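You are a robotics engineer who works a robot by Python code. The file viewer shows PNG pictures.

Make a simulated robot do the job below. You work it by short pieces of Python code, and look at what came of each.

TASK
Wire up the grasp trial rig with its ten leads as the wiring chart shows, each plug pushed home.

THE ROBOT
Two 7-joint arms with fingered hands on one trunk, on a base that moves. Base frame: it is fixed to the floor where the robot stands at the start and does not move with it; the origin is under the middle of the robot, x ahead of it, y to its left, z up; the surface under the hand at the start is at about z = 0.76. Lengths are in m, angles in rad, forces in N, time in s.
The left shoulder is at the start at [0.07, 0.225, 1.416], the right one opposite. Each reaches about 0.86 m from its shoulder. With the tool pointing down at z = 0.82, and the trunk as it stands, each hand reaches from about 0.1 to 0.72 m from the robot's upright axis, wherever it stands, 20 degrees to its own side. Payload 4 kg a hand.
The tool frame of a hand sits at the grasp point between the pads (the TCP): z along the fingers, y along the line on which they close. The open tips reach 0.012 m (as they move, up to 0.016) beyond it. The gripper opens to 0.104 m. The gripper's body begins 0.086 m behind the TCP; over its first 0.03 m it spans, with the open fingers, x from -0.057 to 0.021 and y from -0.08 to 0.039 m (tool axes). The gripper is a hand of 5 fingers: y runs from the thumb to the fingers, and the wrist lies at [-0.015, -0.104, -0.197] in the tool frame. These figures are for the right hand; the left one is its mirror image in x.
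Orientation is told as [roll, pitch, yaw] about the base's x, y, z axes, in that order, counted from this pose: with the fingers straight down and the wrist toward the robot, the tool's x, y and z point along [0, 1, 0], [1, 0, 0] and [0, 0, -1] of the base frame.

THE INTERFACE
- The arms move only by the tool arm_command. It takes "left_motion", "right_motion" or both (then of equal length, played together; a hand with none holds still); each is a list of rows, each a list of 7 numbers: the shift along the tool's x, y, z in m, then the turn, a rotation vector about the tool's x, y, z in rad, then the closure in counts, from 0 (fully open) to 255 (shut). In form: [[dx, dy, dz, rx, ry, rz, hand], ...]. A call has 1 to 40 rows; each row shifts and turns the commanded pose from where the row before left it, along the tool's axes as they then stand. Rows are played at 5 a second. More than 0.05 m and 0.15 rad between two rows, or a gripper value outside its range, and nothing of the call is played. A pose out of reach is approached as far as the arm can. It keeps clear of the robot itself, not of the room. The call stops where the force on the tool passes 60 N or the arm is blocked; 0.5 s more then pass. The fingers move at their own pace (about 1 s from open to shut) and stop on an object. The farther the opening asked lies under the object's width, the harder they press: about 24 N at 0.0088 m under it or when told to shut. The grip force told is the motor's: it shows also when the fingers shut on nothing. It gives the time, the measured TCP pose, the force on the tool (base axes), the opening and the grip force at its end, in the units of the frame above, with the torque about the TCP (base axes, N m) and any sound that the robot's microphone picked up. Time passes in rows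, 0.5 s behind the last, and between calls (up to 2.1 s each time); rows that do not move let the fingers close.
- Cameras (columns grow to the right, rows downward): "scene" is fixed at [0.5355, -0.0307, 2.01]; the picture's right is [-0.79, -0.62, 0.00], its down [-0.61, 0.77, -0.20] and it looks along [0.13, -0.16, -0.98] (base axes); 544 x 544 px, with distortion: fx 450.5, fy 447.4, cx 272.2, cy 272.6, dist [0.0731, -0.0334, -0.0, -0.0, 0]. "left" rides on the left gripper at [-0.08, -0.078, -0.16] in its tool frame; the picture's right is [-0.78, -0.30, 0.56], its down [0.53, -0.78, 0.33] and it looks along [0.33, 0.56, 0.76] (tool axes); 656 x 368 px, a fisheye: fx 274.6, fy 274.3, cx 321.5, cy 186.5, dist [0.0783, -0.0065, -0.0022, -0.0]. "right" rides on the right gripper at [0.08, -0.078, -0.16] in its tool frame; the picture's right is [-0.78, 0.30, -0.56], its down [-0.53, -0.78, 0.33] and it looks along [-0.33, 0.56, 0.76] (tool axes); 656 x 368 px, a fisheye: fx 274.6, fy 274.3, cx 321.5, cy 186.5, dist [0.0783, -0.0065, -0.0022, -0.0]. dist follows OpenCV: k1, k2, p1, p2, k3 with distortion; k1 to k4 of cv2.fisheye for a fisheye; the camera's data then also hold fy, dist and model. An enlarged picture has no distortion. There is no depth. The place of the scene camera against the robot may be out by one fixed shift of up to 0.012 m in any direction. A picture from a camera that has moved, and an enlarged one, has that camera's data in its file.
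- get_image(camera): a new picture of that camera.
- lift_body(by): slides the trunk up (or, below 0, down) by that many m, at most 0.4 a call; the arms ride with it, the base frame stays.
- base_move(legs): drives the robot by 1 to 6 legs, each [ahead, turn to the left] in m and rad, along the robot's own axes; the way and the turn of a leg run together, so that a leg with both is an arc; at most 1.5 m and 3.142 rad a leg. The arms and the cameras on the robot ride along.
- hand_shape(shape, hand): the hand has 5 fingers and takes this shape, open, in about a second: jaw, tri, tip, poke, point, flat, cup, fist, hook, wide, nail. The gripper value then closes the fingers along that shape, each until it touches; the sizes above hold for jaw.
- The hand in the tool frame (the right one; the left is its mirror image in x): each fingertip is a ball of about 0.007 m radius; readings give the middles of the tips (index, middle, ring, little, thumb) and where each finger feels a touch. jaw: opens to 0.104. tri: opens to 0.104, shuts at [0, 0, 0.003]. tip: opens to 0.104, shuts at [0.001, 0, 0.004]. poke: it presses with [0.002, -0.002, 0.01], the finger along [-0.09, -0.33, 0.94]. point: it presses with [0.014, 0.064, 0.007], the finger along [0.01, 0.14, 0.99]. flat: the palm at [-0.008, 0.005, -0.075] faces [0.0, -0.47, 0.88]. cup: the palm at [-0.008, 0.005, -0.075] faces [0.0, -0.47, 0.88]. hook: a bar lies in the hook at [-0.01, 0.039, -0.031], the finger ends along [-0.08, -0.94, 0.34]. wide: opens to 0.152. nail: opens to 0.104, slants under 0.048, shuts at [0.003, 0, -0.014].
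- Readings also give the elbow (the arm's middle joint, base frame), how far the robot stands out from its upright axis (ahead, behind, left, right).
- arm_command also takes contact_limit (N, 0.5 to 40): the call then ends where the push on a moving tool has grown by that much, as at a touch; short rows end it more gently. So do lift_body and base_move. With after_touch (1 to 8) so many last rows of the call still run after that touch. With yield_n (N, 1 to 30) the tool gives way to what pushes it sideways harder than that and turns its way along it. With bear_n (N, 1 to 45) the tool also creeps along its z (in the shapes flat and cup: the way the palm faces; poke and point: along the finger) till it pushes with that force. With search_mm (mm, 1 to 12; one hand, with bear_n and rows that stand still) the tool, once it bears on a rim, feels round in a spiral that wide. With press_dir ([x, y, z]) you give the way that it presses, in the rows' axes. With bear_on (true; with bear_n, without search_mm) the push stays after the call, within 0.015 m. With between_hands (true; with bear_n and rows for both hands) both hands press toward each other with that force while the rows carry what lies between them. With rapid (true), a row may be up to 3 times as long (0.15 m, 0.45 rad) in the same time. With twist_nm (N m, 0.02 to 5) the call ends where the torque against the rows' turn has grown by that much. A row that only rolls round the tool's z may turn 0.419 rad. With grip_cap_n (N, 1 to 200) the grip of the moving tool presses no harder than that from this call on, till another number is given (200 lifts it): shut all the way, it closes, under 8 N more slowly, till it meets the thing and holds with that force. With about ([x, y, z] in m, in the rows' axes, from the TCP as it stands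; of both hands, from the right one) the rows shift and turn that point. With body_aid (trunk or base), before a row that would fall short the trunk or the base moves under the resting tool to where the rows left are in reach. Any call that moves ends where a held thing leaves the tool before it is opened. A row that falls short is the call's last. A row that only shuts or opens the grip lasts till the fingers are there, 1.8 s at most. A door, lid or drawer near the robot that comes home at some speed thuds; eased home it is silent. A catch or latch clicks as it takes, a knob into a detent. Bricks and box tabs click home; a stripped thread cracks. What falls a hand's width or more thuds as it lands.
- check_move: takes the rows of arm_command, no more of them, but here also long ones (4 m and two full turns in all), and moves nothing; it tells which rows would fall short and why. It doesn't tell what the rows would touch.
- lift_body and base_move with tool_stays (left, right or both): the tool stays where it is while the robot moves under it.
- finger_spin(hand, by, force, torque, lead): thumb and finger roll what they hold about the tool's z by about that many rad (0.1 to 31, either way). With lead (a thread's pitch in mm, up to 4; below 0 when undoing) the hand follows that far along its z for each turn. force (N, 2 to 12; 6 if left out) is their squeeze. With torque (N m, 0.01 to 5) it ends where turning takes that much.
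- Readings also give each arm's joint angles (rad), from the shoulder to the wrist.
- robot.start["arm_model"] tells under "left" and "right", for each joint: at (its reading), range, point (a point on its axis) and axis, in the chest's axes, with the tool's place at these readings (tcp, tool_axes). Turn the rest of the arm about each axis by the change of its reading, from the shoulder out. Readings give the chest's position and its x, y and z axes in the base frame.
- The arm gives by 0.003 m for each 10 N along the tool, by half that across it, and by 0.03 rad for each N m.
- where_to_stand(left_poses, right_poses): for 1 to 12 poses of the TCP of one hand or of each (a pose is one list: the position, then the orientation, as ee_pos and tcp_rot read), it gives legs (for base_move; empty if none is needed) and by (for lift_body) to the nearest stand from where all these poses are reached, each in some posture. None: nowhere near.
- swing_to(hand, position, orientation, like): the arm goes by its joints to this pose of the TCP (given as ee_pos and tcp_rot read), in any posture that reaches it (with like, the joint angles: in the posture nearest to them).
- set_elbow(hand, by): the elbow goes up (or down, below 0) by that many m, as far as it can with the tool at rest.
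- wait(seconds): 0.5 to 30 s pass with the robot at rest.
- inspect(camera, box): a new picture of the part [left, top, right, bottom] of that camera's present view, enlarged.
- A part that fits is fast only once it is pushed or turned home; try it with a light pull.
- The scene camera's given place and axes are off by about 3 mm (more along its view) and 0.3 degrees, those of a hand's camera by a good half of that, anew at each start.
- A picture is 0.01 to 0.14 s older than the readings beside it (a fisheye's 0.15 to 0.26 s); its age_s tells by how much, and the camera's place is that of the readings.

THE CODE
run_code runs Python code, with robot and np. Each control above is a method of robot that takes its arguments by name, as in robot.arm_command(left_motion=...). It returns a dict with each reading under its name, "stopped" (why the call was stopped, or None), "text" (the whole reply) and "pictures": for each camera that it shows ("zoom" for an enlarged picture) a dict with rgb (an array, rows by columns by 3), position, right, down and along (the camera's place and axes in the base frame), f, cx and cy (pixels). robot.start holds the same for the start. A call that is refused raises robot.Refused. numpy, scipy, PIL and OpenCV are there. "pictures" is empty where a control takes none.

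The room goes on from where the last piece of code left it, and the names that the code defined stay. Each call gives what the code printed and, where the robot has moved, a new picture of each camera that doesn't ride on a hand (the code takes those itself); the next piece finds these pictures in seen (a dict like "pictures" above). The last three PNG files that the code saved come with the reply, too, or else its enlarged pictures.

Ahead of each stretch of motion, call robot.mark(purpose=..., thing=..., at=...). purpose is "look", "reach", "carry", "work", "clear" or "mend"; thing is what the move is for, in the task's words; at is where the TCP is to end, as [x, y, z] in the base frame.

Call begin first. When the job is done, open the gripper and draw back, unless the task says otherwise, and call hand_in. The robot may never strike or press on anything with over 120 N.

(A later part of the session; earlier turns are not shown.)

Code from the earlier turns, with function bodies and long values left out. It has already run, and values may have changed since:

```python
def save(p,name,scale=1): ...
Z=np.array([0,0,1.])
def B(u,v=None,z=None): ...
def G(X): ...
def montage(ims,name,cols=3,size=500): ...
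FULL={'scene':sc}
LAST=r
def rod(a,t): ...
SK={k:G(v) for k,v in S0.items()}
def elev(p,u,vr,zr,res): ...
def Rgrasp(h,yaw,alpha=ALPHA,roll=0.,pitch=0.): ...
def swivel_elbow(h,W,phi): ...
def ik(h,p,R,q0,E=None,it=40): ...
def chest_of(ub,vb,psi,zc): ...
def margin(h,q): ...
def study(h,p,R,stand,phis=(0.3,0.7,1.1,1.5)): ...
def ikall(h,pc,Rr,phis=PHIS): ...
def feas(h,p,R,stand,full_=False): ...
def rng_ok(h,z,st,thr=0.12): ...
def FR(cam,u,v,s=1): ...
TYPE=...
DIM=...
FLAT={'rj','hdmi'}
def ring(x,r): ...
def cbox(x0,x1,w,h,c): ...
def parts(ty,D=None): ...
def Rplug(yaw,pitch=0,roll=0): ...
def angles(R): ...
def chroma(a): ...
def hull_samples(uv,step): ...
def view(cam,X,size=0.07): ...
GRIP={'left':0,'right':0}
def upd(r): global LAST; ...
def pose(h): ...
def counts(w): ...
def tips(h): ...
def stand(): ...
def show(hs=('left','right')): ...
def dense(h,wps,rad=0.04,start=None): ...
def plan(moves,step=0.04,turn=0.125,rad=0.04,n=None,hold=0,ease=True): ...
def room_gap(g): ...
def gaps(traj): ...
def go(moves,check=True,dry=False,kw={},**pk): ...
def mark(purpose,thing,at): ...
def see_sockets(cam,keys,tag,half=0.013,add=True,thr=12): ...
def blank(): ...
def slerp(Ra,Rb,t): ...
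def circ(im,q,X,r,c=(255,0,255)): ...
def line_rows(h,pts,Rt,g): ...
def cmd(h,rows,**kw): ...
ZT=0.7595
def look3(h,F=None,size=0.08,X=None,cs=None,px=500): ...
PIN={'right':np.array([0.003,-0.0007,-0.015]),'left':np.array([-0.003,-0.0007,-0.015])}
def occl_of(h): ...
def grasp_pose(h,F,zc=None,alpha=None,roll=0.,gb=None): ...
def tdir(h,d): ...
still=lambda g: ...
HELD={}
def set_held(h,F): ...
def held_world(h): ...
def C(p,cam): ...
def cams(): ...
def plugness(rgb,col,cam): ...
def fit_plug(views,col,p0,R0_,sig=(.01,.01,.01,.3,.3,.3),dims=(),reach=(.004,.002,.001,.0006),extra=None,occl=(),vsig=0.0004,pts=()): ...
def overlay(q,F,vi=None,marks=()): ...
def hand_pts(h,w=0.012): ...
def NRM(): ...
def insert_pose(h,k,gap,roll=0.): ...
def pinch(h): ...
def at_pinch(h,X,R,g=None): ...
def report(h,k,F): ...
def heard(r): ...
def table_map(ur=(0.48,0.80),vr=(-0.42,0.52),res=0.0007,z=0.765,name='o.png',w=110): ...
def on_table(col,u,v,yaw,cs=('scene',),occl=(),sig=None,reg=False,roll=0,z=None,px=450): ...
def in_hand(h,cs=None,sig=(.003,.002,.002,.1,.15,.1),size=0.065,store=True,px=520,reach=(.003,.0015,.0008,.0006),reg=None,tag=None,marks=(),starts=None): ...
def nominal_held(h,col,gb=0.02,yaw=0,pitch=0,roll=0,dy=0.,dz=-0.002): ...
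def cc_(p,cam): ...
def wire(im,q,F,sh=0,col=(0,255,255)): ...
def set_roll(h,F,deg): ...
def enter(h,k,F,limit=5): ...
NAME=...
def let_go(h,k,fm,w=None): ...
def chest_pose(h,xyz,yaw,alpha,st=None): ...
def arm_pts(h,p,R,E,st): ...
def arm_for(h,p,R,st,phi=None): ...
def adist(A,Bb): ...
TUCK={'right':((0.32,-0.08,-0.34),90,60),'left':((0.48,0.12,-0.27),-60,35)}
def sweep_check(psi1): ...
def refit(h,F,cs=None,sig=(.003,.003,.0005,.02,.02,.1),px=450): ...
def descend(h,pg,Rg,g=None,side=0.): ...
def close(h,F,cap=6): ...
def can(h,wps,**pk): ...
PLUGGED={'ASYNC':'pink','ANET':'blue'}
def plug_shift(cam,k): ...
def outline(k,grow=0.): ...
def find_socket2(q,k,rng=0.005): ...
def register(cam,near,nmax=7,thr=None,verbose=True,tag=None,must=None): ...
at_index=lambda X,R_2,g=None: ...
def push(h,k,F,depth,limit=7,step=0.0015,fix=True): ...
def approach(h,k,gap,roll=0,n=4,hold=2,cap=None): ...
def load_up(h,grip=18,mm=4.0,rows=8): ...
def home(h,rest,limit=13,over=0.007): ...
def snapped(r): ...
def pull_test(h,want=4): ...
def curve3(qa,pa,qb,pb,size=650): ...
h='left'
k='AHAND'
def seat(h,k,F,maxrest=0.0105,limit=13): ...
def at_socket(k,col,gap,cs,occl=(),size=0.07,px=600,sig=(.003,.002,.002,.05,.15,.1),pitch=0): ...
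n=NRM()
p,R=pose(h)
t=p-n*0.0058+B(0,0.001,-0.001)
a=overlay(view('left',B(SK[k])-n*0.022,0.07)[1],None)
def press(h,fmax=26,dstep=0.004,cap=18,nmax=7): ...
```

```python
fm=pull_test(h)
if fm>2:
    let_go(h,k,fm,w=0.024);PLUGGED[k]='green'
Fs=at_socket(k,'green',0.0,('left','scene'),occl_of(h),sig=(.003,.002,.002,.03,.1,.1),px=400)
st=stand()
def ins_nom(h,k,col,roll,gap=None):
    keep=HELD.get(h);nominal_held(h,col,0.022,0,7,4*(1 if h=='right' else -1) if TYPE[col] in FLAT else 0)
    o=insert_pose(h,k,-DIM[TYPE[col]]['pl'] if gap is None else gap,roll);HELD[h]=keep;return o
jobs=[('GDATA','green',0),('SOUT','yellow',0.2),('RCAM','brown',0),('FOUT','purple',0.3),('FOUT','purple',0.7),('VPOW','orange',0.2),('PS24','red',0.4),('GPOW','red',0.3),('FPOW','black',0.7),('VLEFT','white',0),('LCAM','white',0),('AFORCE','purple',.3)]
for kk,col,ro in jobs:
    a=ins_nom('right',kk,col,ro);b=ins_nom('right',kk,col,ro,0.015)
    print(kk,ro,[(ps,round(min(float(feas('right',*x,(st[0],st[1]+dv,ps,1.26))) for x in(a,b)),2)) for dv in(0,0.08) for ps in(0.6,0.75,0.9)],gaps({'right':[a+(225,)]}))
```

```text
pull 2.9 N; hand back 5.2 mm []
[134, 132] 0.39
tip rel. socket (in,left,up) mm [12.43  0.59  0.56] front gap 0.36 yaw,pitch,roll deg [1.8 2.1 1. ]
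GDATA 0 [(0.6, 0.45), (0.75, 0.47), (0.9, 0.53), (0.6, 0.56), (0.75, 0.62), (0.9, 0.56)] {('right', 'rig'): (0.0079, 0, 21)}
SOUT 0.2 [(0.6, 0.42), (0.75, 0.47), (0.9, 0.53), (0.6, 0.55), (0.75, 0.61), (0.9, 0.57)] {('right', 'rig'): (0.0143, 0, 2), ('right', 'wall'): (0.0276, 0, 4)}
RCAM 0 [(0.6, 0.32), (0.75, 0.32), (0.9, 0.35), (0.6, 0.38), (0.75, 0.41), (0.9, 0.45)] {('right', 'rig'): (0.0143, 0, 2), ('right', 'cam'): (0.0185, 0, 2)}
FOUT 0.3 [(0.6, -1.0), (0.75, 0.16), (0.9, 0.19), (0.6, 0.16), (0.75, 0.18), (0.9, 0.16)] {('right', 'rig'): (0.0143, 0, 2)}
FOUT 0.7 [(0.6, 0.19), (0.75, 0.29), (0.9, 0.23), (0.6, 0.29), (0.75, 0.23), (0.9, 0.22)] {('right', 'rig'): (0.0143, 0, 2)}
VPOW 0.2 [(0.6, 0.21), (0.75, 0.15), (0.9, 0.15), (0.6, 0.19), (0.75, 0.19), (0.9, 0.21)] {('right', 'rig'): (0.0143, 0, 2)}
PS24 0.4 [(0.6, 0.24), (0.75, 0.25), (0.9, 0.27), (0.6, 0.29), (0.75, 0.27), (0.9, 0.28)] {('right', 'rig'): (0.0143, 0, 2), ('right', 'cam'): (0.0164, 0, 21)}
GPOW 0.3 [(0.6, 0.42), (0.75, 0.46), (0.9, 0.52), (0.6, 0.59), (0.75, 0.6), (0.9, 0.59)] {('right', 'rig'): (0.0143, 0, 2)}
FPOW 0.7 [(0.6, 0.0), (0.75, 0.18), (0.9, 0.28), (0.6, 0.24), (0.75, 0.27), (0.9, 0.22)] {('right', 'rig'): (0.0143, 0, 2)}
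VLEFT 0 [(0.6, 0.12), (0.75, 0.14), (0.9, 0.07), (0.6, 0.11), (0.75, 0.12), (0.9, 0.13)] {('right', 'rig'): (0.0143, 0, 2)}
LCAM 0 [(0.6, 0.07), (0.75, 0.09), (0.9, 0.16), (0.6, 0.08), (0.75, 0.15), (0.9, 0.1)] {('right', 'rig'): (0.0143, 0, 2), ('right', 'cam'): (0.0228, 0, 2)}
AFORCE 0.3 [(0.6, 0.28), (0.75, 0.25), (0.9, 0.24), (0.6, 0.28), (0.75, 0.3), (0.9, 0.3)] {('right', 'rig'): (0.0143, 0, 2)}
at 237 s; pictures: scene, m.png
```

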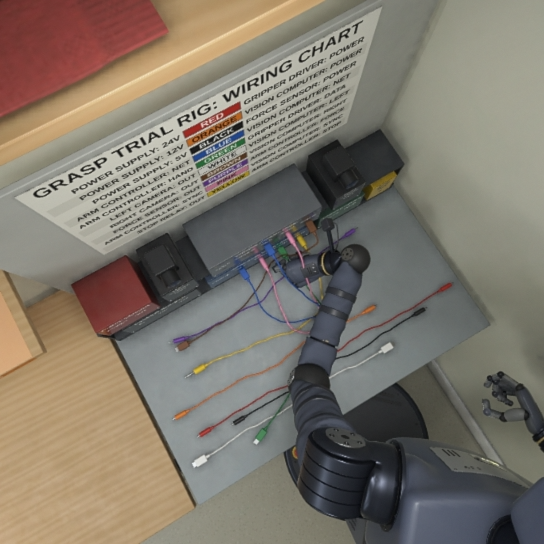

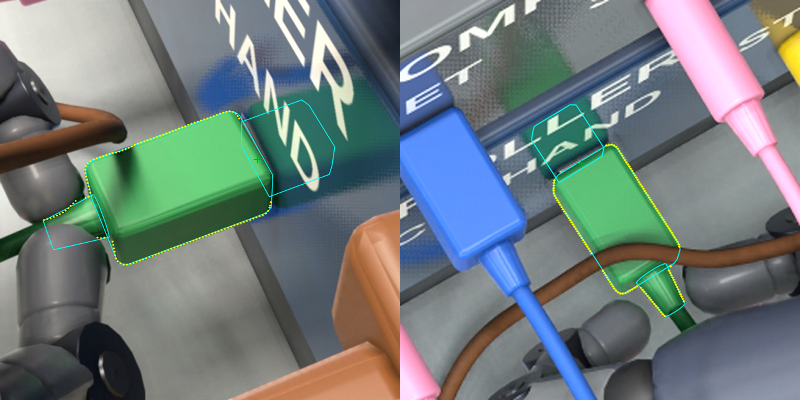

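```python
TUCK['left']=((0.31,0.25,-0.33),-85,55)
pl,Rl=chest_pose('left',*TUCK['left']);pr,Rr=chest_pose('right',(0.33,-0.07,-0.37),80,52)
p,R=pose('left');c0=pinch('left')
wl=[at_pinch('left',c0+B(-0.022,0,0.016),R),at_pinch('left',c0+B(-0.06,-0.055,0.045),slerp(R,pl is None or Rl,0.08)),at_pinch('left',B(0.60,-0.12,0.92),slerp(R,Rl,0.35)),(pl,Rl)]
print(G(pl),G(pr),feas('left',pl,Rl,stand()))
rows,traj=go({'left':wl,'right':[(pr,Rr)]},dry=True,step=0.03,turn=0.125,rad=0.03)
print(min(adist([(a[0]+a[1]@x,r) for x,r in hand_pts('left',.025)],[(b[0]+b[1]@x,r) for x,r in hand_pts('right',.025)]) for a,b in zip(traj['left'],traj['right'])));blank()
```

```text
[0.5197 0.0203 0.932 ] [ 0.3151 -0.2265  0.892 ] 0.28565981460229484
rows 23 | left hand would fall short: row 21 (row 21: joint 1 at its end (1 is at the shoulder); short by 0.005 m and 0.052 rad; another posture of the arm reaches the last pose; with body_aid the robot looks for a place from which the rows are in reach)
left fingertips at the last pose, as now bent (base frame): [[0.506, -0.185, 0.943], [0.529, -0.149, 0.954], [0.541, -0.138, 0.945], [0.55, -0.133, 0.939], [0.491, -0.156, 0.943]]
right fingertips at the last pose, as now bent (base frame): [[0.203, -0.34 | {}
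0.24231393344153274
at 237 s; pictures: scene, m.png
```

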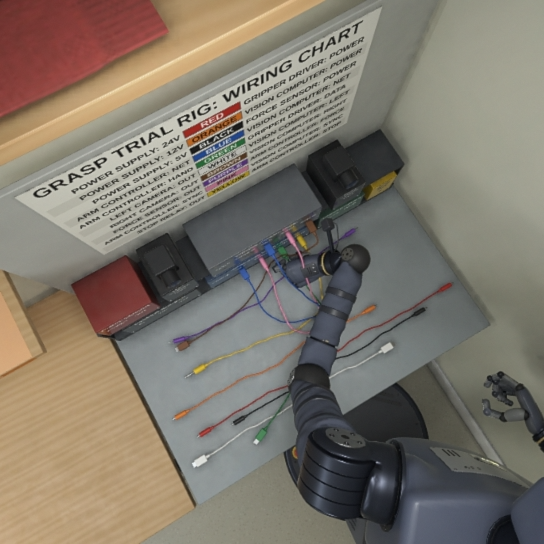

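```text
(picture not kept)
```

```python
TUCK['left']=((0.36,0.25,-0.33),-72,50)
pl,Rl=chest_pose('left',*TUCK['left'])
wl=[at_pinch('left',c0+B(-0.022,0,0.016),R),at_pinch('left',c0+B(-0.06,-0.055,0.045),slerp(R,Rl,0.08)),at_pinch('left',B(0.61,-0.11,0.92),slerp(R,Rl,0.4)),(pl,Rl)]
mark('clear','green plug in '+NAME['AHAND'],pl)
r=go({'left':wl,'right':[(pr,Rr)]},step=0.03,turn=0.125,rad=0.03)
show();print(sweep_check(0.87));blank()
```

```text
rows 21 | every row is in reach
left fingertips at the last pose, as now bent (base frame): [[0.528, -0.227, 0.943], [0.541, -0.188, 0.958], [0.55, -0.174, 0.951], [0.559, -0.167, 0.946], [0.506, -0.202, 0.944]]
right fingertips at the last pose, as now bent (base frame): [[0.203, -0.35, 0.901], [0.164, -0.335, 0.913], [0.147, -0.336, 0.906], [0.135, -0.337, 0.901], [0.191, -0.311, 0.903]] | {}
t 241.3 stopped: None stand [ 0.123  0.051 -0.755  1.262] {}
  left tcp [ 0.5565 -0.0127  0.9316] F [ 0.2 -1.   0.9] w 0.0243 gf 0.0 elbow [0.477 0.45  1.185] q [-1.005, 1.203, 0.215, 2.311, -0.08, -0.215, 2.082]
  right tcp [ 0.3147 -0.2251  0.8918] F [-0.3  0.5 -0.1] w 0.0249 gf 0.1 elbow [-0.15  -0.093  0.99 ] q [-0.621, 0.216, -0.159, 2.325, 0.585, -0.712, 0.553]
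{('right', 'wall'): 0.093}
at 241 s; pictures: scene, m.png
```

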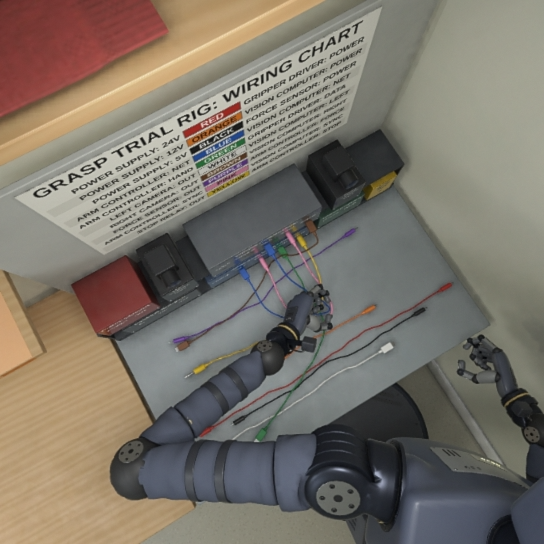

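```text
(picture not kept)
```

```python
mark('reach','green lead, left plug',B(0.37,0.28,0.89))
upd(robot.set_elbow(hand='left',by=-0.16));print(G(LAST['left_elbow']),sweep_check(0.87))
upd(robot.base_move(legs=[[0,0.87-stand()[2]]]));show();print(LAST['text'][-420:])
cams();table_map(ur=(0.31,0.80),vr=(-0.42,0.52));blank()
```

```text
[0.3087 0.3948 1.0268] {('right', 'wall'): 0.093}
t 247.8 stopped: None stand [0.123 0.051 0.856 1.262] {}
  left tcp [0.1681 0.484  0.9327] F [0.  0.  0.6] w 0.0243 gf 0.1 elbow [-0.228  0.223  1.023] q [-0.682, 0.461, 0.375, 2.313, 1.112, -0.782, 0.482]
  right tcp [0.3899 0.253  0.8932] F [-0.4  0.3 -0.4] w 0.0249 gf 0.0 elbow [ 0.277 -0.217  0.989] q [-0.62, 0.215, -0.159, 2.325, 0.583, -0.716, 0.555]
062], [0.002, -0.0199, -0.0149]]
right_joint angles: [-0.62, 0.215, -0.159, 2.325, 0.583, -0.716, 0.555]
right_elbow: [0.1744, -0.3056, 0.9892]
trunk travel left (down, up): [-0.758, 0.182]
robot x, y, heading: [0.134, 0.0001, 0.469]
stands out: [0.411, 0.27, 0.45, 0.352]
chest position: [0.1327, 0.0005, 1.2625]
chest axes: [[0.8921, 0.4519, -0.0002], [-0.4519, 0.8921, -0.0001], [0.0001, 0.0002, 1.0]]
stops so far: 1
at 248 s; pictures: scene, o.png, m.png
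```

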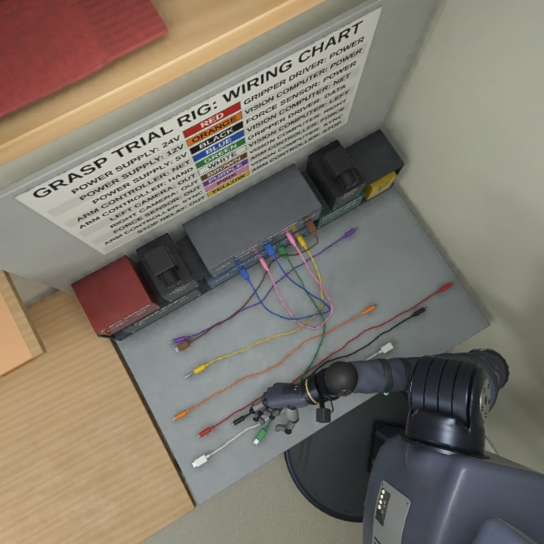

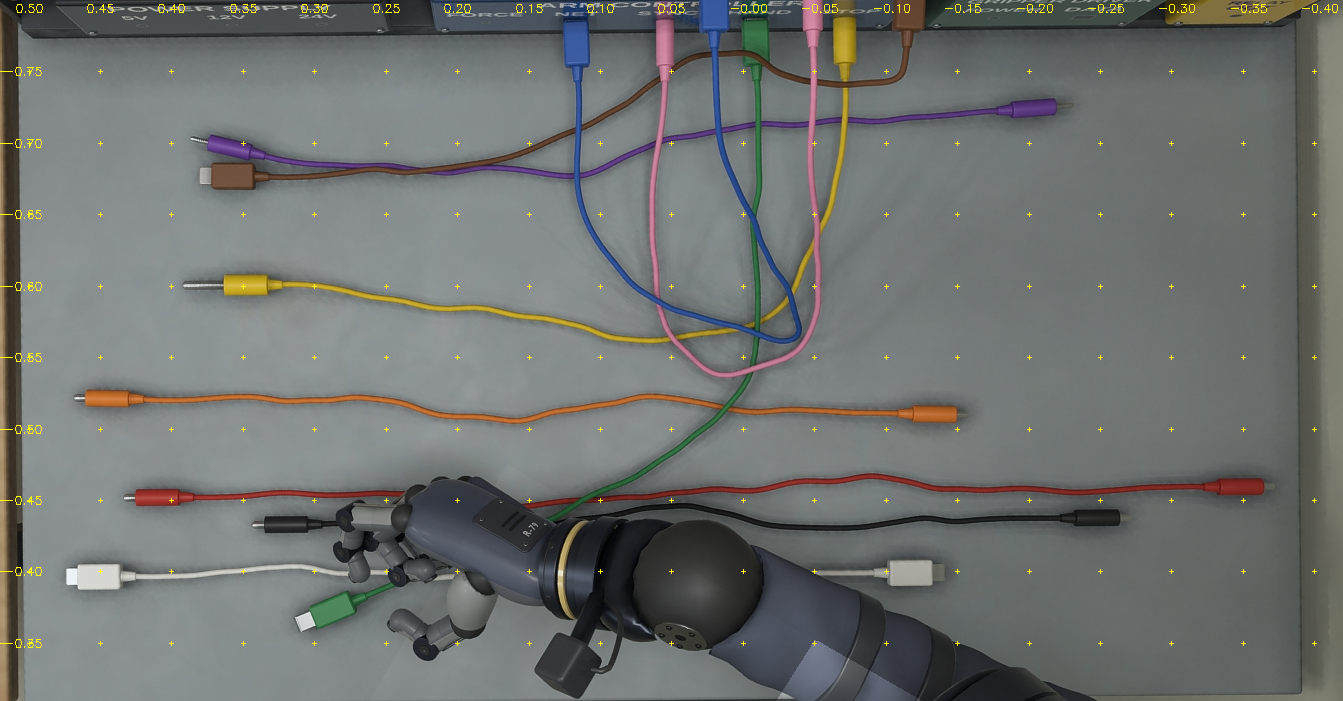

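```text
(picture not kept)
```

```python
h='right'
F=on_table('green',0.366,0.302,113,('scene',))
pg,Rg=grasp_pose(h,F,gb=0.022,alpha=np.radians(30))
print(feas(h,pg,Rg,stand()))
mark('reach','green lead, left plug',pg)
go({h:[(pg+B(0,0,0.06),slerp(pose(h)[1],Rg,0.9)),(pg+[0,0,0.03],Rg,counts(0.0245))]},step=0.025,turn=0.11,hold=2)
show((h,));F=refit(h,F,sig=(.005,.005,.0005,.02,.02,.1))
```

```text
green [0.3671 0.3016 0.7661] yaw,pitch,roll [113.1   0.6   1.3] [140] 0.34
0.567886007010016
rows 9 | every row is in reach
right fingertips at the last pose, as now bent (base frame): [[0.476, 0.119, 0.794], [0.452, 0.093, 0.818], [0.45, 0.074, 0.818], [0.448, 0.062, 0.818], [0.436, 0.118, 0.796]] | {}
t 250.1 stopped: None stand [0.123 0.05  0.856 1.262] {'left_mean force': [-0.15, 0.19, -0.26], 'right_mean force': [-0.35, 0.1, -0.15]}
  right tcp [0.3743 0.2862 0.7814] F [-0.2 -0.4 -0.3] w 0.0249 gf 0.1 elbow [ 0.202 -0.141  0.977] q [-0.578, -0.098, -0.387, 2.042, -0.459, -0.733, 1.005]
green [0.3679 0.3002 0.7662] yaw,pitch,roll [113.    0.2   2.1] [106] 0.36
at 250 s; pictures: scene, m.png
```

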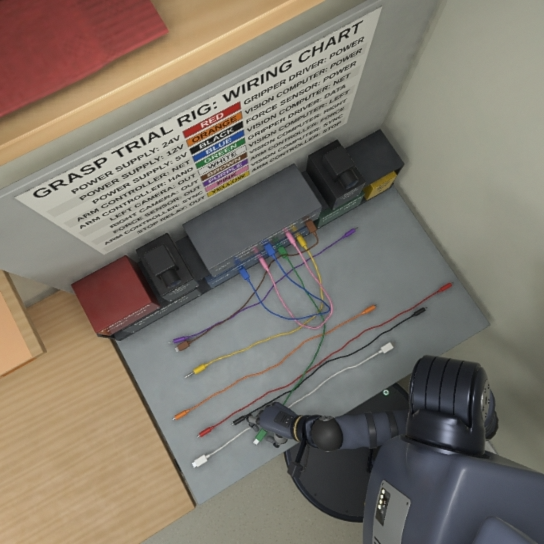

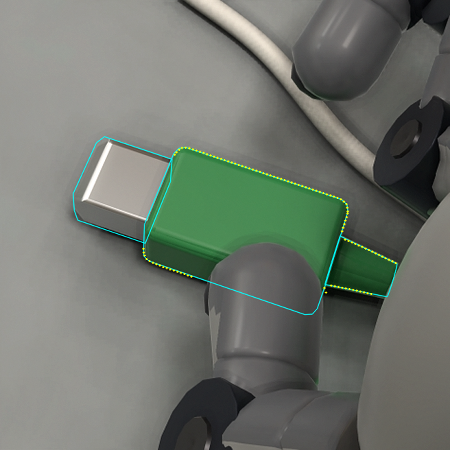

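```python
pg,Rg=grasp_pose(h,F,gb=0.0215,alpha=np.radians(31));pg=pg-Rg[:,1]*0.0013
hgt=descend(h,pg,Rg)
if hgt<0.0107:
    ok=close(h,F,8);print(ok)
    F2=in_hand(h,cs=('right','scene','left'),sig=(.003,.003,.002,.07,.1,.1))
```

```text
down: tips above table [11.6 12.2] F [-0.   0.9  1.2] True None
at 252 s; pictures: scene
```

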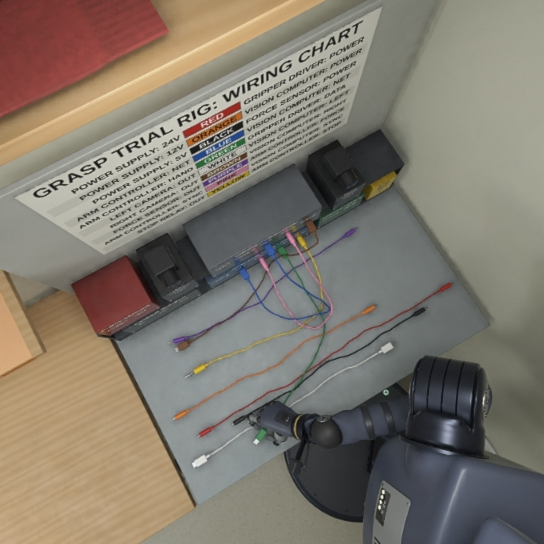

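```python
print(LAST['text'][500:1200]);look3(h,F,0.09,cs=('right','left','scene'),px=600);save(FULL['right'],'l.png',2)
```

```text
, 0.1233, 0.758]
right_tcp_rot: [0.537, -0.005, 0.008]
right_force: [0.3, 0.8, 1.2]
right_torque: [0.01, -0.03, 0.01]
right_grip_width: 0.025
right_grip_force: 0.1
right_shape: nail
right_fingertips: [[0.0022, 0.0195, -0.0138], [-0.0094, -0.004, -0.0471], [-0.0245, -0.0073, -0.0558], [-0.0363, -0.0085, -0.062], [0.002, -0.0199, -0.0149]]
right_joint angles: [-0.515, 0.028, -0.464, 1.962, -0.539, -0.719, 1.248]
right_elbow: [0.1653, -0.236, 0.9644]
right joints allow a turn about the tool's z of: [0.175, -5.934]
trunk travel left (down, up): [-0.757, 0.183]
robot x, y, heading: [0.134, 0.0001, 0.469]
stands out: [0.411, 0.27, 0.45, 0.308]
chest position: [0.133, -0.0002, 1.2614]
chest axes: [
at 252 s; pictures: m.png, l.png
```

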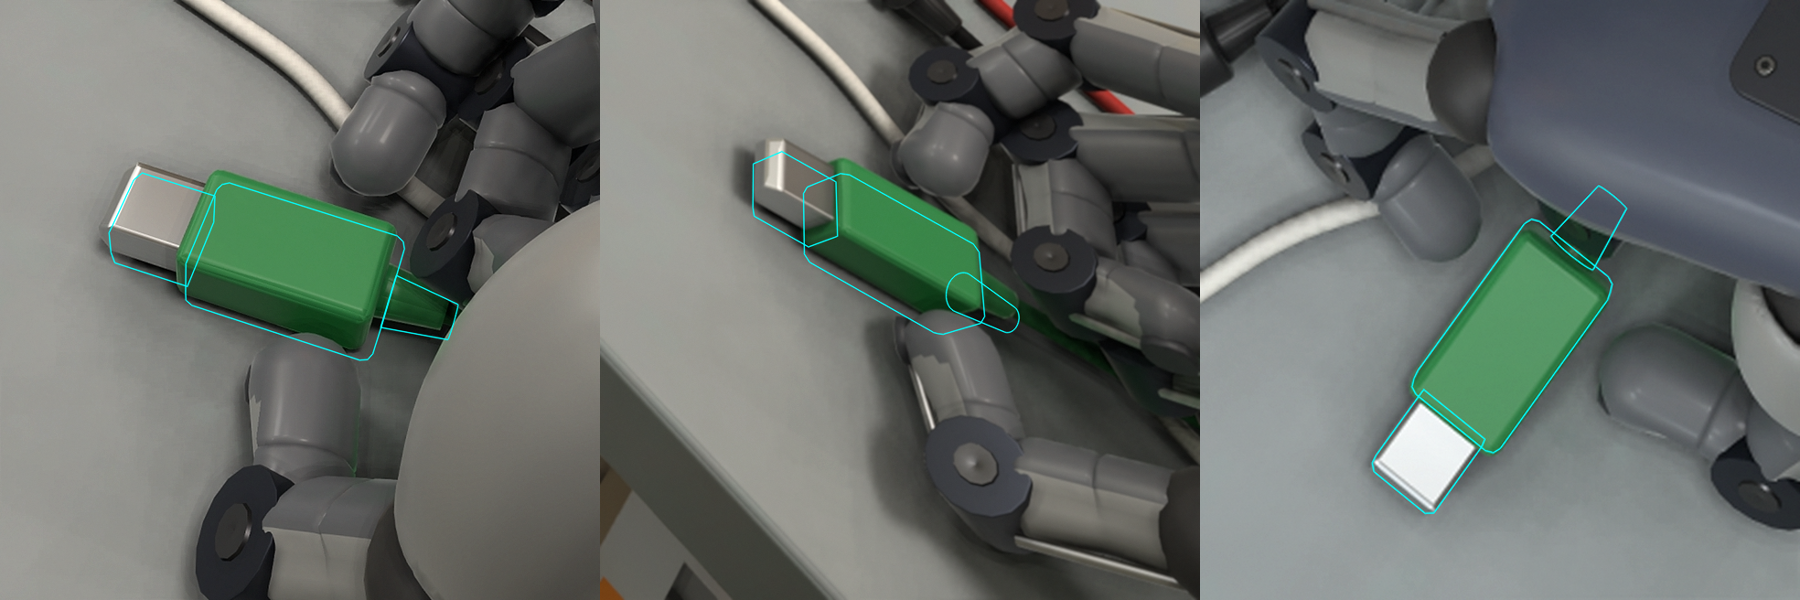

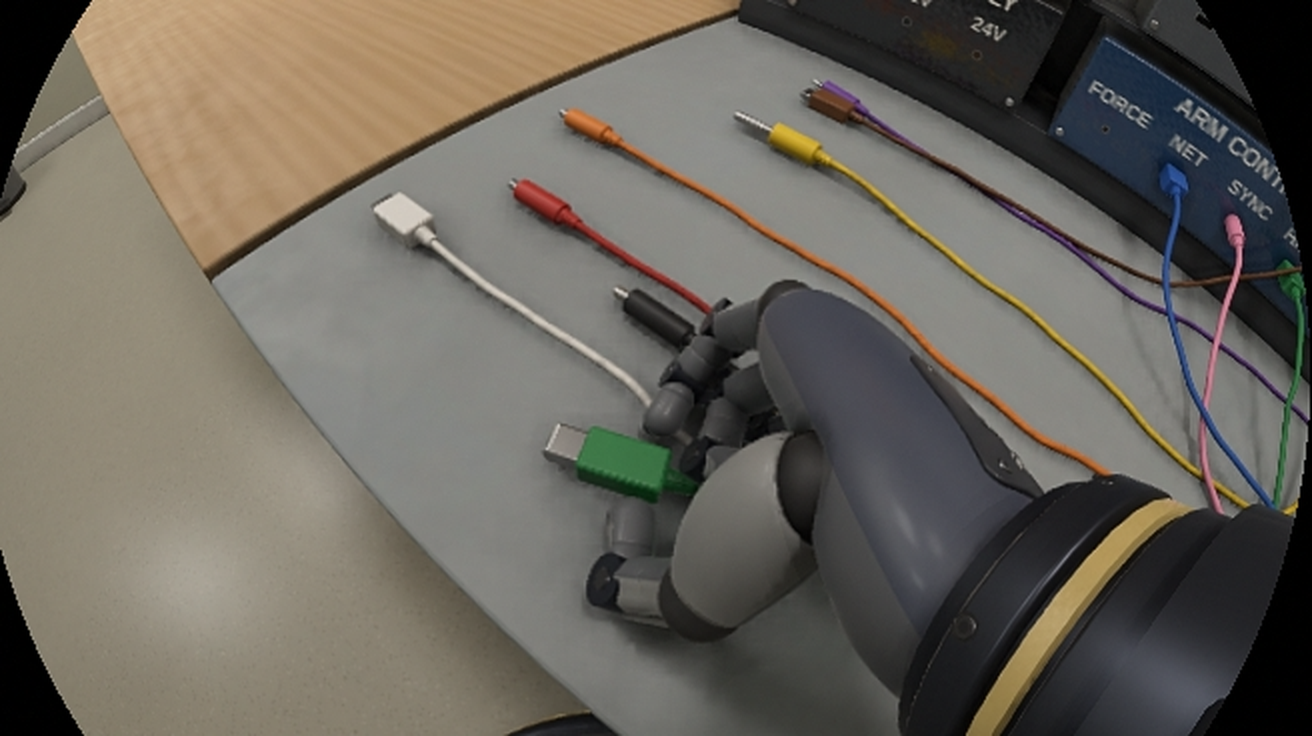

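```python
ok=close(h,F,8);print(ok,((tips(h)[[0,4],2]-ZT)*1000).round(1))
F2=in_hand(h,cs=('right','scene','left'),sig=(.003,.003,.002,.07,.1,.1),px=600)
```

```text
closed: sep 26.4 gf 7.7 [[0.0031, 0.0124, -0.0142], [0.0029, -0.014, -0.0157]] [[-0.0003, 0.0085, -0.0094], None, None, None, [0.0009, -0.0088, -0.0121]]
True [11.8 12.9]
in hand: front rel. pinch [23.  -0.3 -1.5] yaw,pitch,roll [0.6 4.  2.9] [113, 77, 104] 0.47 sd [0.25 0.26 0.47] [0.6 0.2 0.1]
at 254 s; pictures: scene, m.png
```

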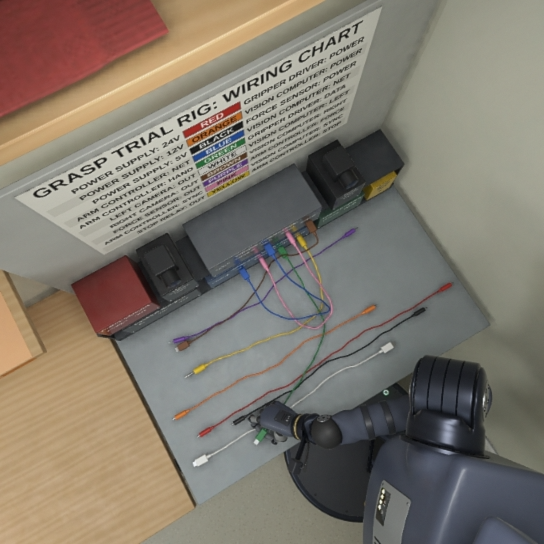

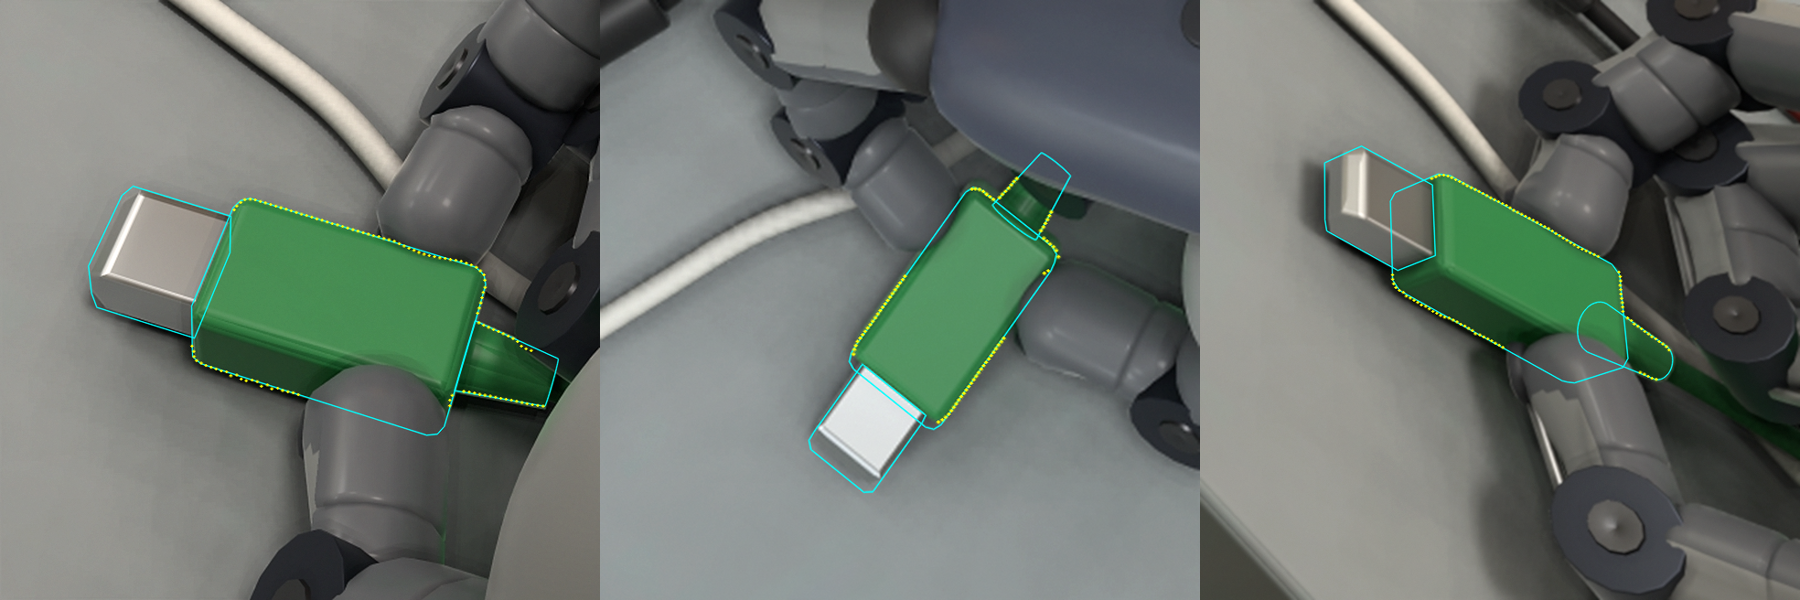

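```python
st=stand()
def pk(h,u,v,z,yaw,alpha=30,roll=0): 
    R=Rgrasp(h,np.radians(yaw),np.radians(alpha),roll);return at_pinch(h,B(u,v,z),R)[:2]
P=[('a',pk(h,0.47,0.13,0.95,85)),('b',pk(h,0.50,0.0,0.95,50)),('b2',pk(h,0.50,0.0,0.92,50)),('c',pk(h,0.55,-0.16,0.91,10)),('GDATA',ins_nom(h,'GDATA','green',0)),('SOUT',ins_nom(h,'SOUT','yellow',0.2)),('RCAM',ins_nom(h,'RCAM','brown',0)),
 ('yelL',pk(h,0.60,0.34,0.768,90)),('brL',pk(h,0.68,0.35,0.768,90)),('sweep',pk(h,0.42,0.10,0.85,100)),('sweep2',pk(h,0.42,-0.08,0.85,60)),('sweep3',pk(h,0.5,-0.22,0.86,20))]
for nm,x in P: print(nm,[(zc,round(float(feas(h,*x,(st[0],st[1],st[2],zc))),2)) for zc in(1.26,1.32,1.36,1.40,1.43)])
blank()
```

```text
a [(1.26, -0.19), (1.32, -0.0), (1.36, 0.13), (1.4, 0.26), (1.43, 0.37)]
b [(1.26, -0.24), (1.32, -0.04), (1.36, 0.09), (1.4, 0.19), (1.43, 0.22)]
b2 [(1.26, -0.14), (1.32, 0.06), (1.36, 0.17), (1.4, 0.22), (1.43, 0.27)]
c [(1.26, -0.05), (1.32, 0.14), (1.36, 0.23), (1.4, 0.28), (1.43, 0.3)]
GDATA [(1.26, 0.5), (1.32, 0.65), (1.36, 0.7), (1.4, 0.65), (1.43, 0.63)]
SOUT [(1.26, 0.5), (1.32, 0.66), (1.36, 0.67), (1.4, 0.69), (1.43, 0.56)]
RCAM [(1.26, 0.35), (1.32, 0.52), (1.36, 0.57), (1.4, 0.61), (1.43, 0.66)]
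yelL [(1.26, 0.64), (1.32, 0.78), (1.36, 0.76), (1.4, 0.55), (1.43, 0.3)]
brL [(1.26, 0.66), (1.32, 0.83), (1.36, 0.55), (1.4, 0.24), (1.43, 0.0)]
sweep [(1.26, 0.09), (1.32, 0.3), (1.36, 0.38), (1.4, 0.37), (1.43, 0.36)]
sweep2 [(1.26, -0.23), (1.32, -0.2), (1.36, -0.17), (1.4, -0.14), (1.43, -0.12)]
sweep3 [(1.26, 0.02), (1.32, 0.01), (1.36, 0.05), (1.4, 0.13), (1.43, 0.17)]
at 254 s; pictures: m.png
```

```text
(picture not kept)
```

```python
k='GDATA'
nominal_held(h,'green',0.023,0.5,6.5,3.5,dy=0.,dz=-0.001)
pi_,Ri=insert_pose(h,k,0.012)
mark('carry','green lead, left plug to '+NAME[k],pi_)
upd(robot.lift_body(by=0.12));show((h,))
p,R=pose(h);c0=pinch(h);ci=pi_+Ri@PIN[h];print(G(c0),G(ci))
wps=[pk(h,0.47,0.13,0.92,85),pk(h,0.53,-0.01,0.925,48),pk(h,0.585,-0.16,0.89,8),at_pinch(h,ci+B(-0.05,0.008,0.012),Ri),(pi_,Ri)]
go({h:wps},step=0.024,turn=0.10,rad=0.05,hold=2,dry=True)
cams();save(FULL['right'],'l.png',1.5)
```

```text
t 256.0 stopped: None stand [0.124 0.05  0.856 1.381] {'right_touch': [[0.0015, 0.0089, -0.0109], None, None, None, [0.0009, -0.0091, -0.0123]]}
  right tcp [0.3741 0.288  0.8758] F [-0.5  0.7 -0.2] w 0.0121 gf 8.2 elbow [ 0.243 -0.156  1.085] q [-0.513, 0.03, -0.466, 1.955, -0.543, -0.717, 1.257]
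[0.3754 0.283  0.8902] [ 0.7285 -0.2209  0.8196]
rows 33 | every row is in reach
right fingertips at the last pose, as now bent (base frame): [[0.588, -0.494, 0.82], [0.566, -0.467, 0.854], [0.55, -0.457, 0.851], [0.538, -0.452, 0.851], [0.597, -0.468, 0.82]] | {}
at 256 s; pictures: scene, l.png
```

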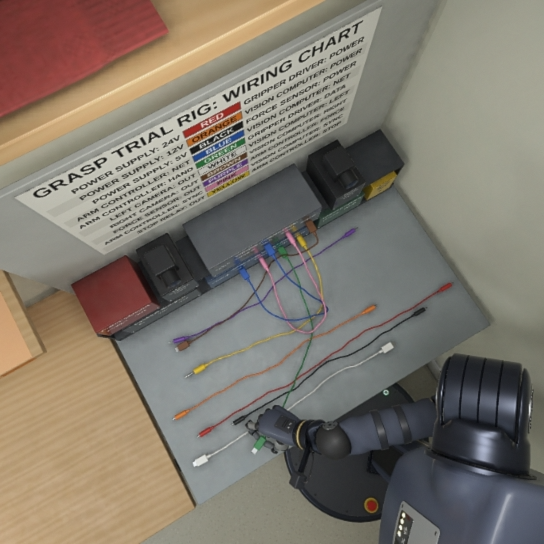

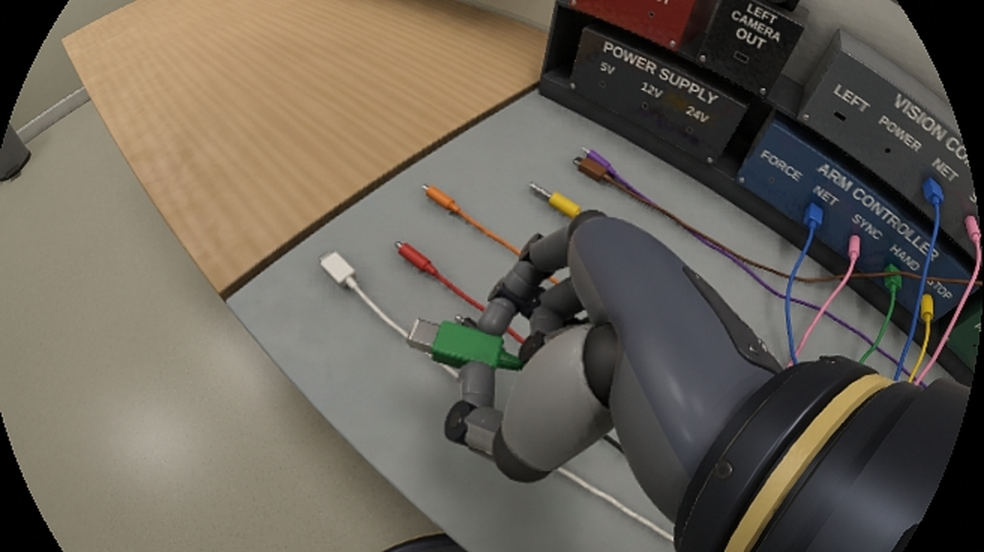

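```python
r=go({h:wps},step=0.024,turn=0.10,rad=0.05,hold=2,check=False)
show((h,))
ST=[(0,0,0),(0,-6,0),(0,6,0),(7,0,0),(-7,0,0)]
F=in_hand(h,cs=('right','left','scene'),reg=B(SK[k]),size=0.085,marks=[B(SK[k])],sig=(.003,.003,.002,.05,.12,.12),starts=ST,px=600)
report(h,k,F);save(FULL['right'],'l.png',1.5)
```

```text
t 262.7 stopped: None stand [0.122 0.05  0.856 1.382] {'left_mean force': [0.23, 0.02, -0.13], 'right_mean force': [-0.12, -0.03, -0.15], 'right_touch': [[0.0007, 0.0079, -0.0119], None, None, None, [0.0013, -0.0088, -0.0119]]}
  right tcp [ 0.7346 -0.2223  0.8067] F [-0.3 -0.1  0.6] w 0.0121 gf 8.0 elbow [ 0.363 -0.211  1.099] q [-0.428, 0.382, 0.386, 1.428, -0.374, -1.225, 2.473]
right 4; scene 7; in hand: front rel. pinch [24.  -1.5 -3. ] yaw,pitch,roll [0.5 2.6 5.8] [114, 72] 0.41 sd [0.29 0.45 0.87] [1.1 0.8 0.5]
tip rel. socket (in,left,up) mm [-9.71 -1.58 -3.94] front gap 22.48 yaw,pitch,roll deg [ 0.2 -4.2  2.4]
at 263 s; pictures: scene, m.png, l.png
```

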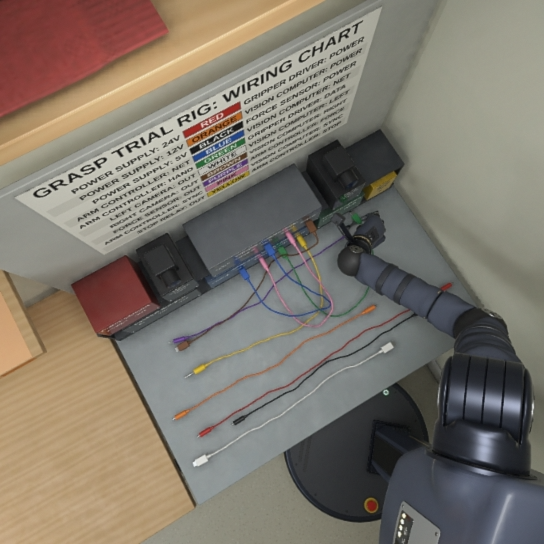

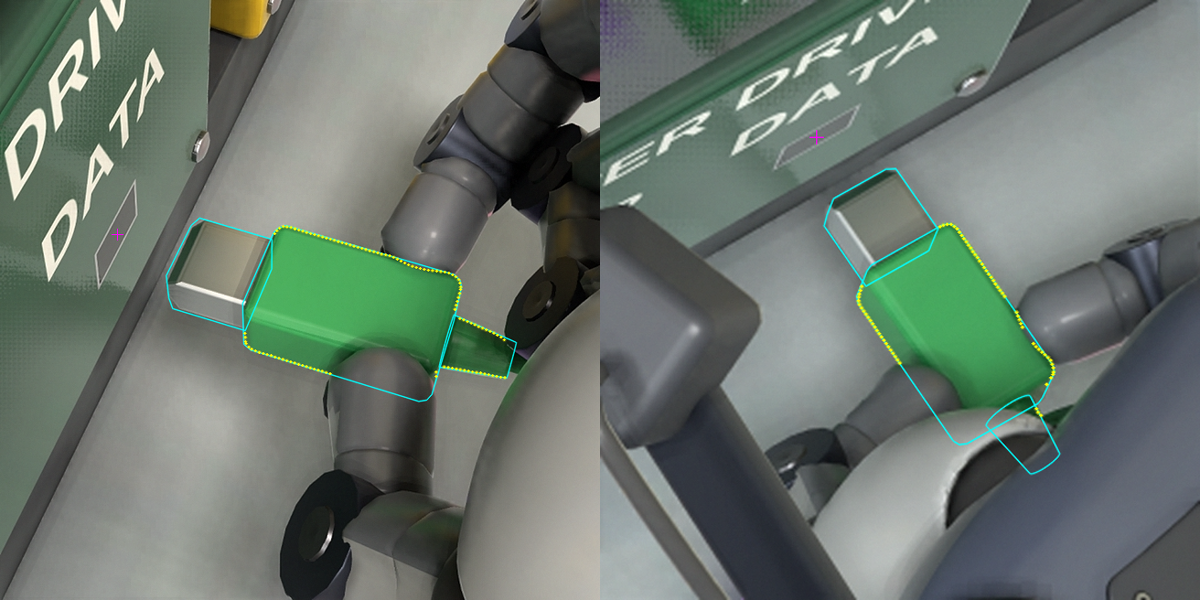

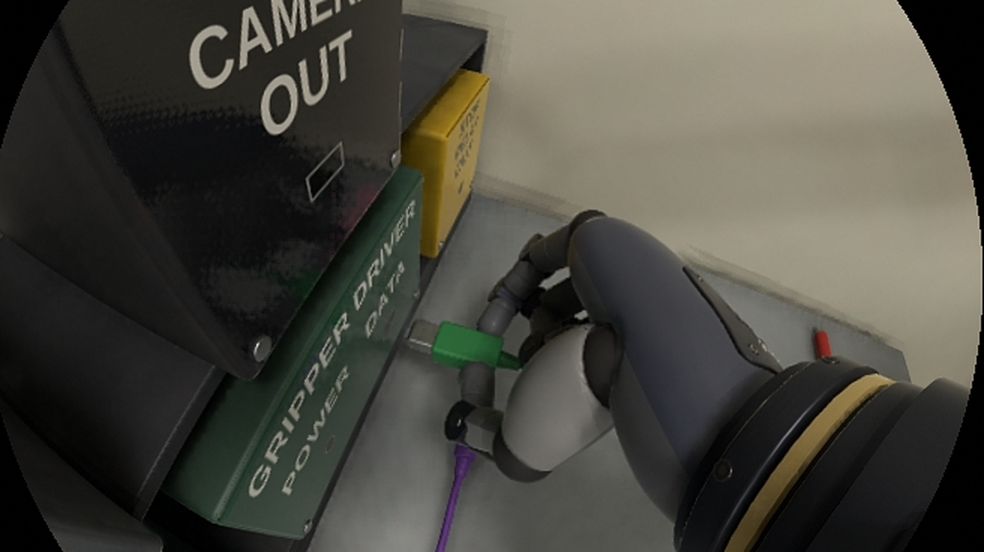

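```python
set_roll(h,F,0.9)
pl,Rl=pose('left');Rl2=rod(Z,np.radians(-20))@Rl
pi_,Ri=insert_pose(h,k,0.004);print(gaps({h:[insert_pose(h,k,-0.0128)+(225,)]}))
cc=pl+Rl2@np.array([-0.08,-0.078,-0.16]);d=B(SK[k])-cc;d=Rl2.T@d/np.linalg.norm(d);print('in left cam',np.degrees([np.arctan2(d@[-0.78,-0.30,0.56],d@[0.33,0.56,0.76]),np.arctan2(d@[0.53,-0.78,0.33],d@[0.33,0.56,0.76])]))
rows,traj=go({h:[(pi_,Ri)],'left':[(pl,Rl2)]},n=5,hold=2,dry=True);blank()
```

```text
{('right', 'rig'): (0.0167, 0, 1)}
in left cam [52.4665 14.762 ]
rows 7 | every row is in reach
left fingertips at the last pose, as now bent (base frame): [[0.353, 0.401, 1.062], [0.318, 0.421, 1.075], [0.307, 0.435, 1.068], [0.302, 0.445, 1.064], [0.316, 0.386, 1.063]]
right fingertips at the last pose, as now bent (base frame): [[0.594, -0.495, 0.822], [0.57, -0.466, 0.852], [0.554, -0.456, 0.849], [0.542, -0.451, 0.847], [0.604, -0.468, 0.821]] | {}
at 263 s; pictures: scene, m.png
```

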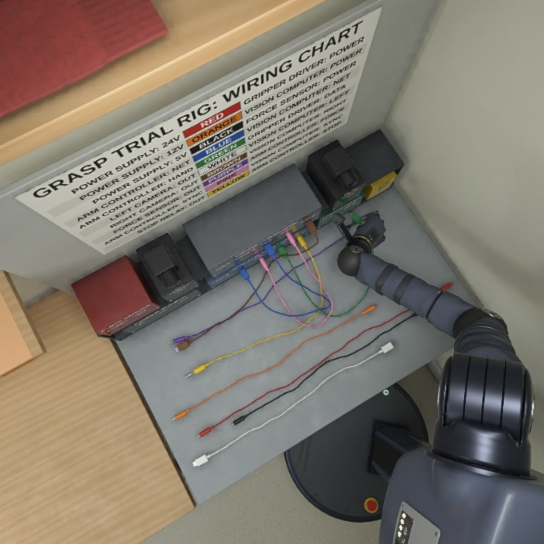

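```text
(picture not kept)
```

```python
Rl2=rod(Z,np.radians(-27))@Rl
go({h:[(pi_,Ri)],'left':[(pl,Rl2)]},n=6,hold=2)
F=in_hand(h,cs=('right','left','scene'),reg=B(SK[k]),size=0.075,marks=[B(SK[k])],sig=(.002,.002,.002,.04,.06,.06),px=600)
d=report(h,k,F)
```

```text
rows 8 | every row is in reach
left fingertips at the last pose, as now bent (base frame): [[0.355, 0.399, 1.062], [0.322, 0.424, 1.075], [0.314, 0.438, 1.068], [0.31, 0.449, 1.064], [0.317, 0.389, 1.063]]
right fingertips at the last pose, as now bent (base frame): [[0.594, -0.495, 0.822], [0.57, -0.466, 0.852], [0.554, -0.456, 0.849], [0.542, -0.451, 0.848], [0.604, -0.468, 0.821]] | {}
right 4; left 6; scene 7; in hand: front rel. pinch [24.4 -0.4 -3.4] yaw,pitch,roll [1.4 3.7 5.4] [119, 48, 80] 0.38 sd [0.28 0.34 0.44] [0.7 0.5 0.3]
tip rel. socket (in,left,up) mm [-4.35 -0.93 -0.09] front gap 17.15 yaw,pitch,roll deg [0.4 1.4 1.1]
at 264 s; pictures: scene, m.png
```

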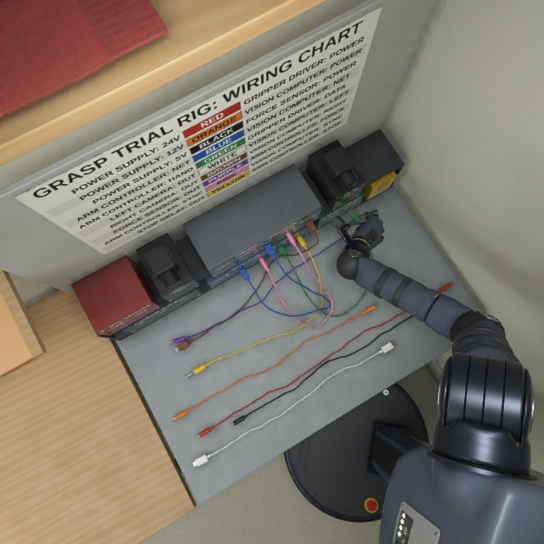

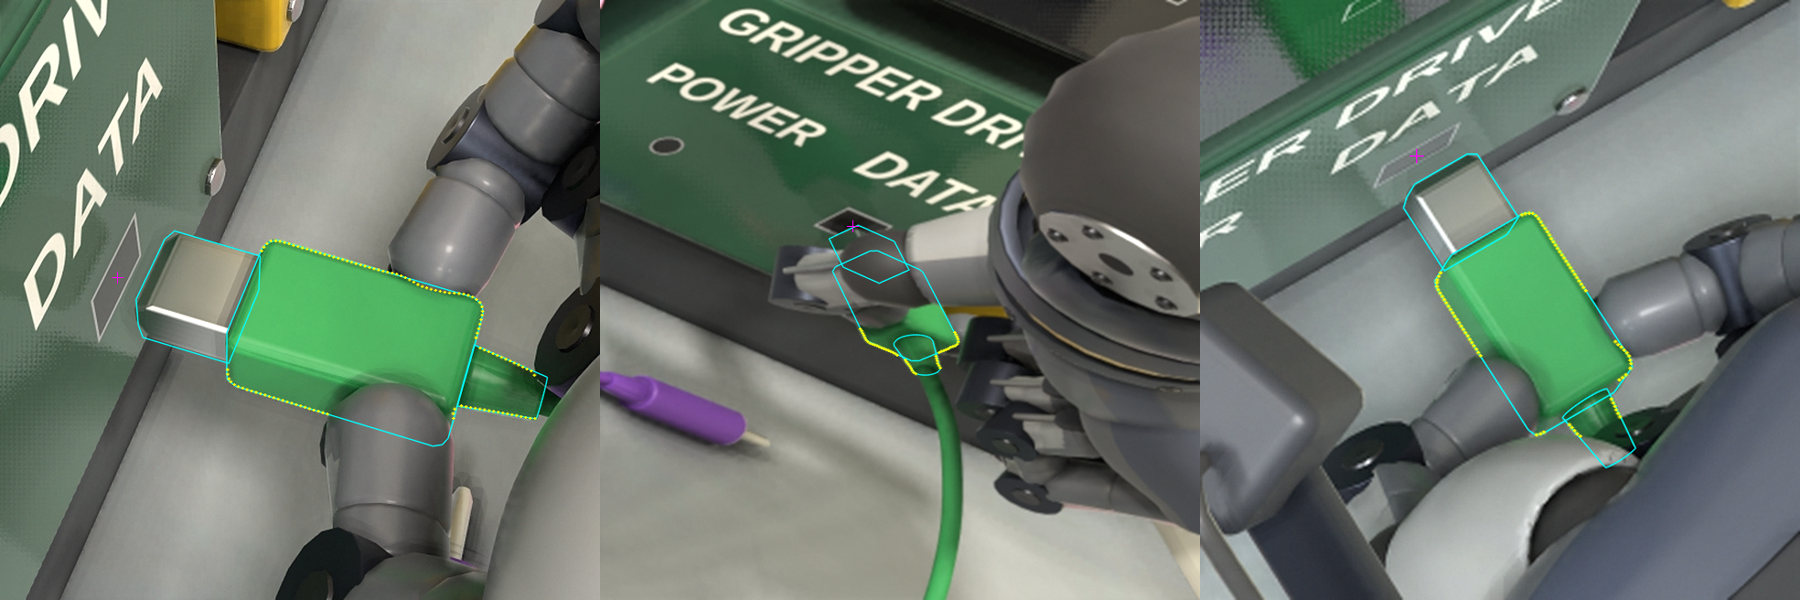

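```python
def press(h,rest,fmax=24,dstep=0.004,cap=None,nmax=7,slip=0.0045):
    n=NRM();p0=pose(h)[0];f=np.array(LAST[h+'_force']);first=True
    for i in range(nmax):
        p,R=pose(h);lat=f-(f@n)*n;L=np.linalg.norm(lat);cor=lat/L*min(0.0012,0.00035*max(L-0.7,0))
        d=n*min(dstep,max(0.001,(fmax+f@n)*0.00068))+cor
        r=cmd(h,line_rows(h,[p+d*x for x in(0.35,0.7,1,1,1)],R,255),**(dict(grip_cap_n=cap) if first and cap else {}));first=False
        f=np.array(r[h+'_mean force']);adv=(pose(h)[0]-p0)@n;print(' in',round(adv*1000,1),'F',G(f).round(1),'gf',r[h+'_grip_force'],heard(r))
        if snapped(r) or r['stopped'] or -f@n>fmax-1 or adv>rest+slip: break
    return snapped(r)
def seat(h,k,F,maxrest=0.0105,grip=22,cs=None):
    rest=enter(h,k,F,limit=3.5);sn=False
    if rest<maxrest:
        rest-=load_up(h,grip);sn=snapped(LAST) or press(h,rest);print('snap',sn)
    cams();montage([overlay(view(c,B(SK[k])-NRM()*0.018,0.075)[1],None) for c in(cs or(h,'scene'))],'m.png',len(cs or 'ab'),480)
    return sn
sn=seat(h,k,F,cs=('right','left','scene'))
```

```text
moved 8.4 mm; []
front gap now about 8.7 F [ 0.6  0.3 -0.2] True
load: moved 0.5 F [-6.  -0.1  0.3] gf 22.1 []
 in 2.9 F [-8.1 -0.6  0.6] gf 22.1 []
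 in 4.8 F [-11.7  -1.2   0.8] gf 21.4 []
 in 5.0 F [-16.5  -0.9   0.2] gf 22.5 []
 in 12.4 F [-11.2  -0.2  -0.4] gf 21.8 []
 in 17.2 F [-12.1   0.9   0.2] gf 22.5 ['heard: snap']
snap True
at 274 s; pictures: scene, m.png
```

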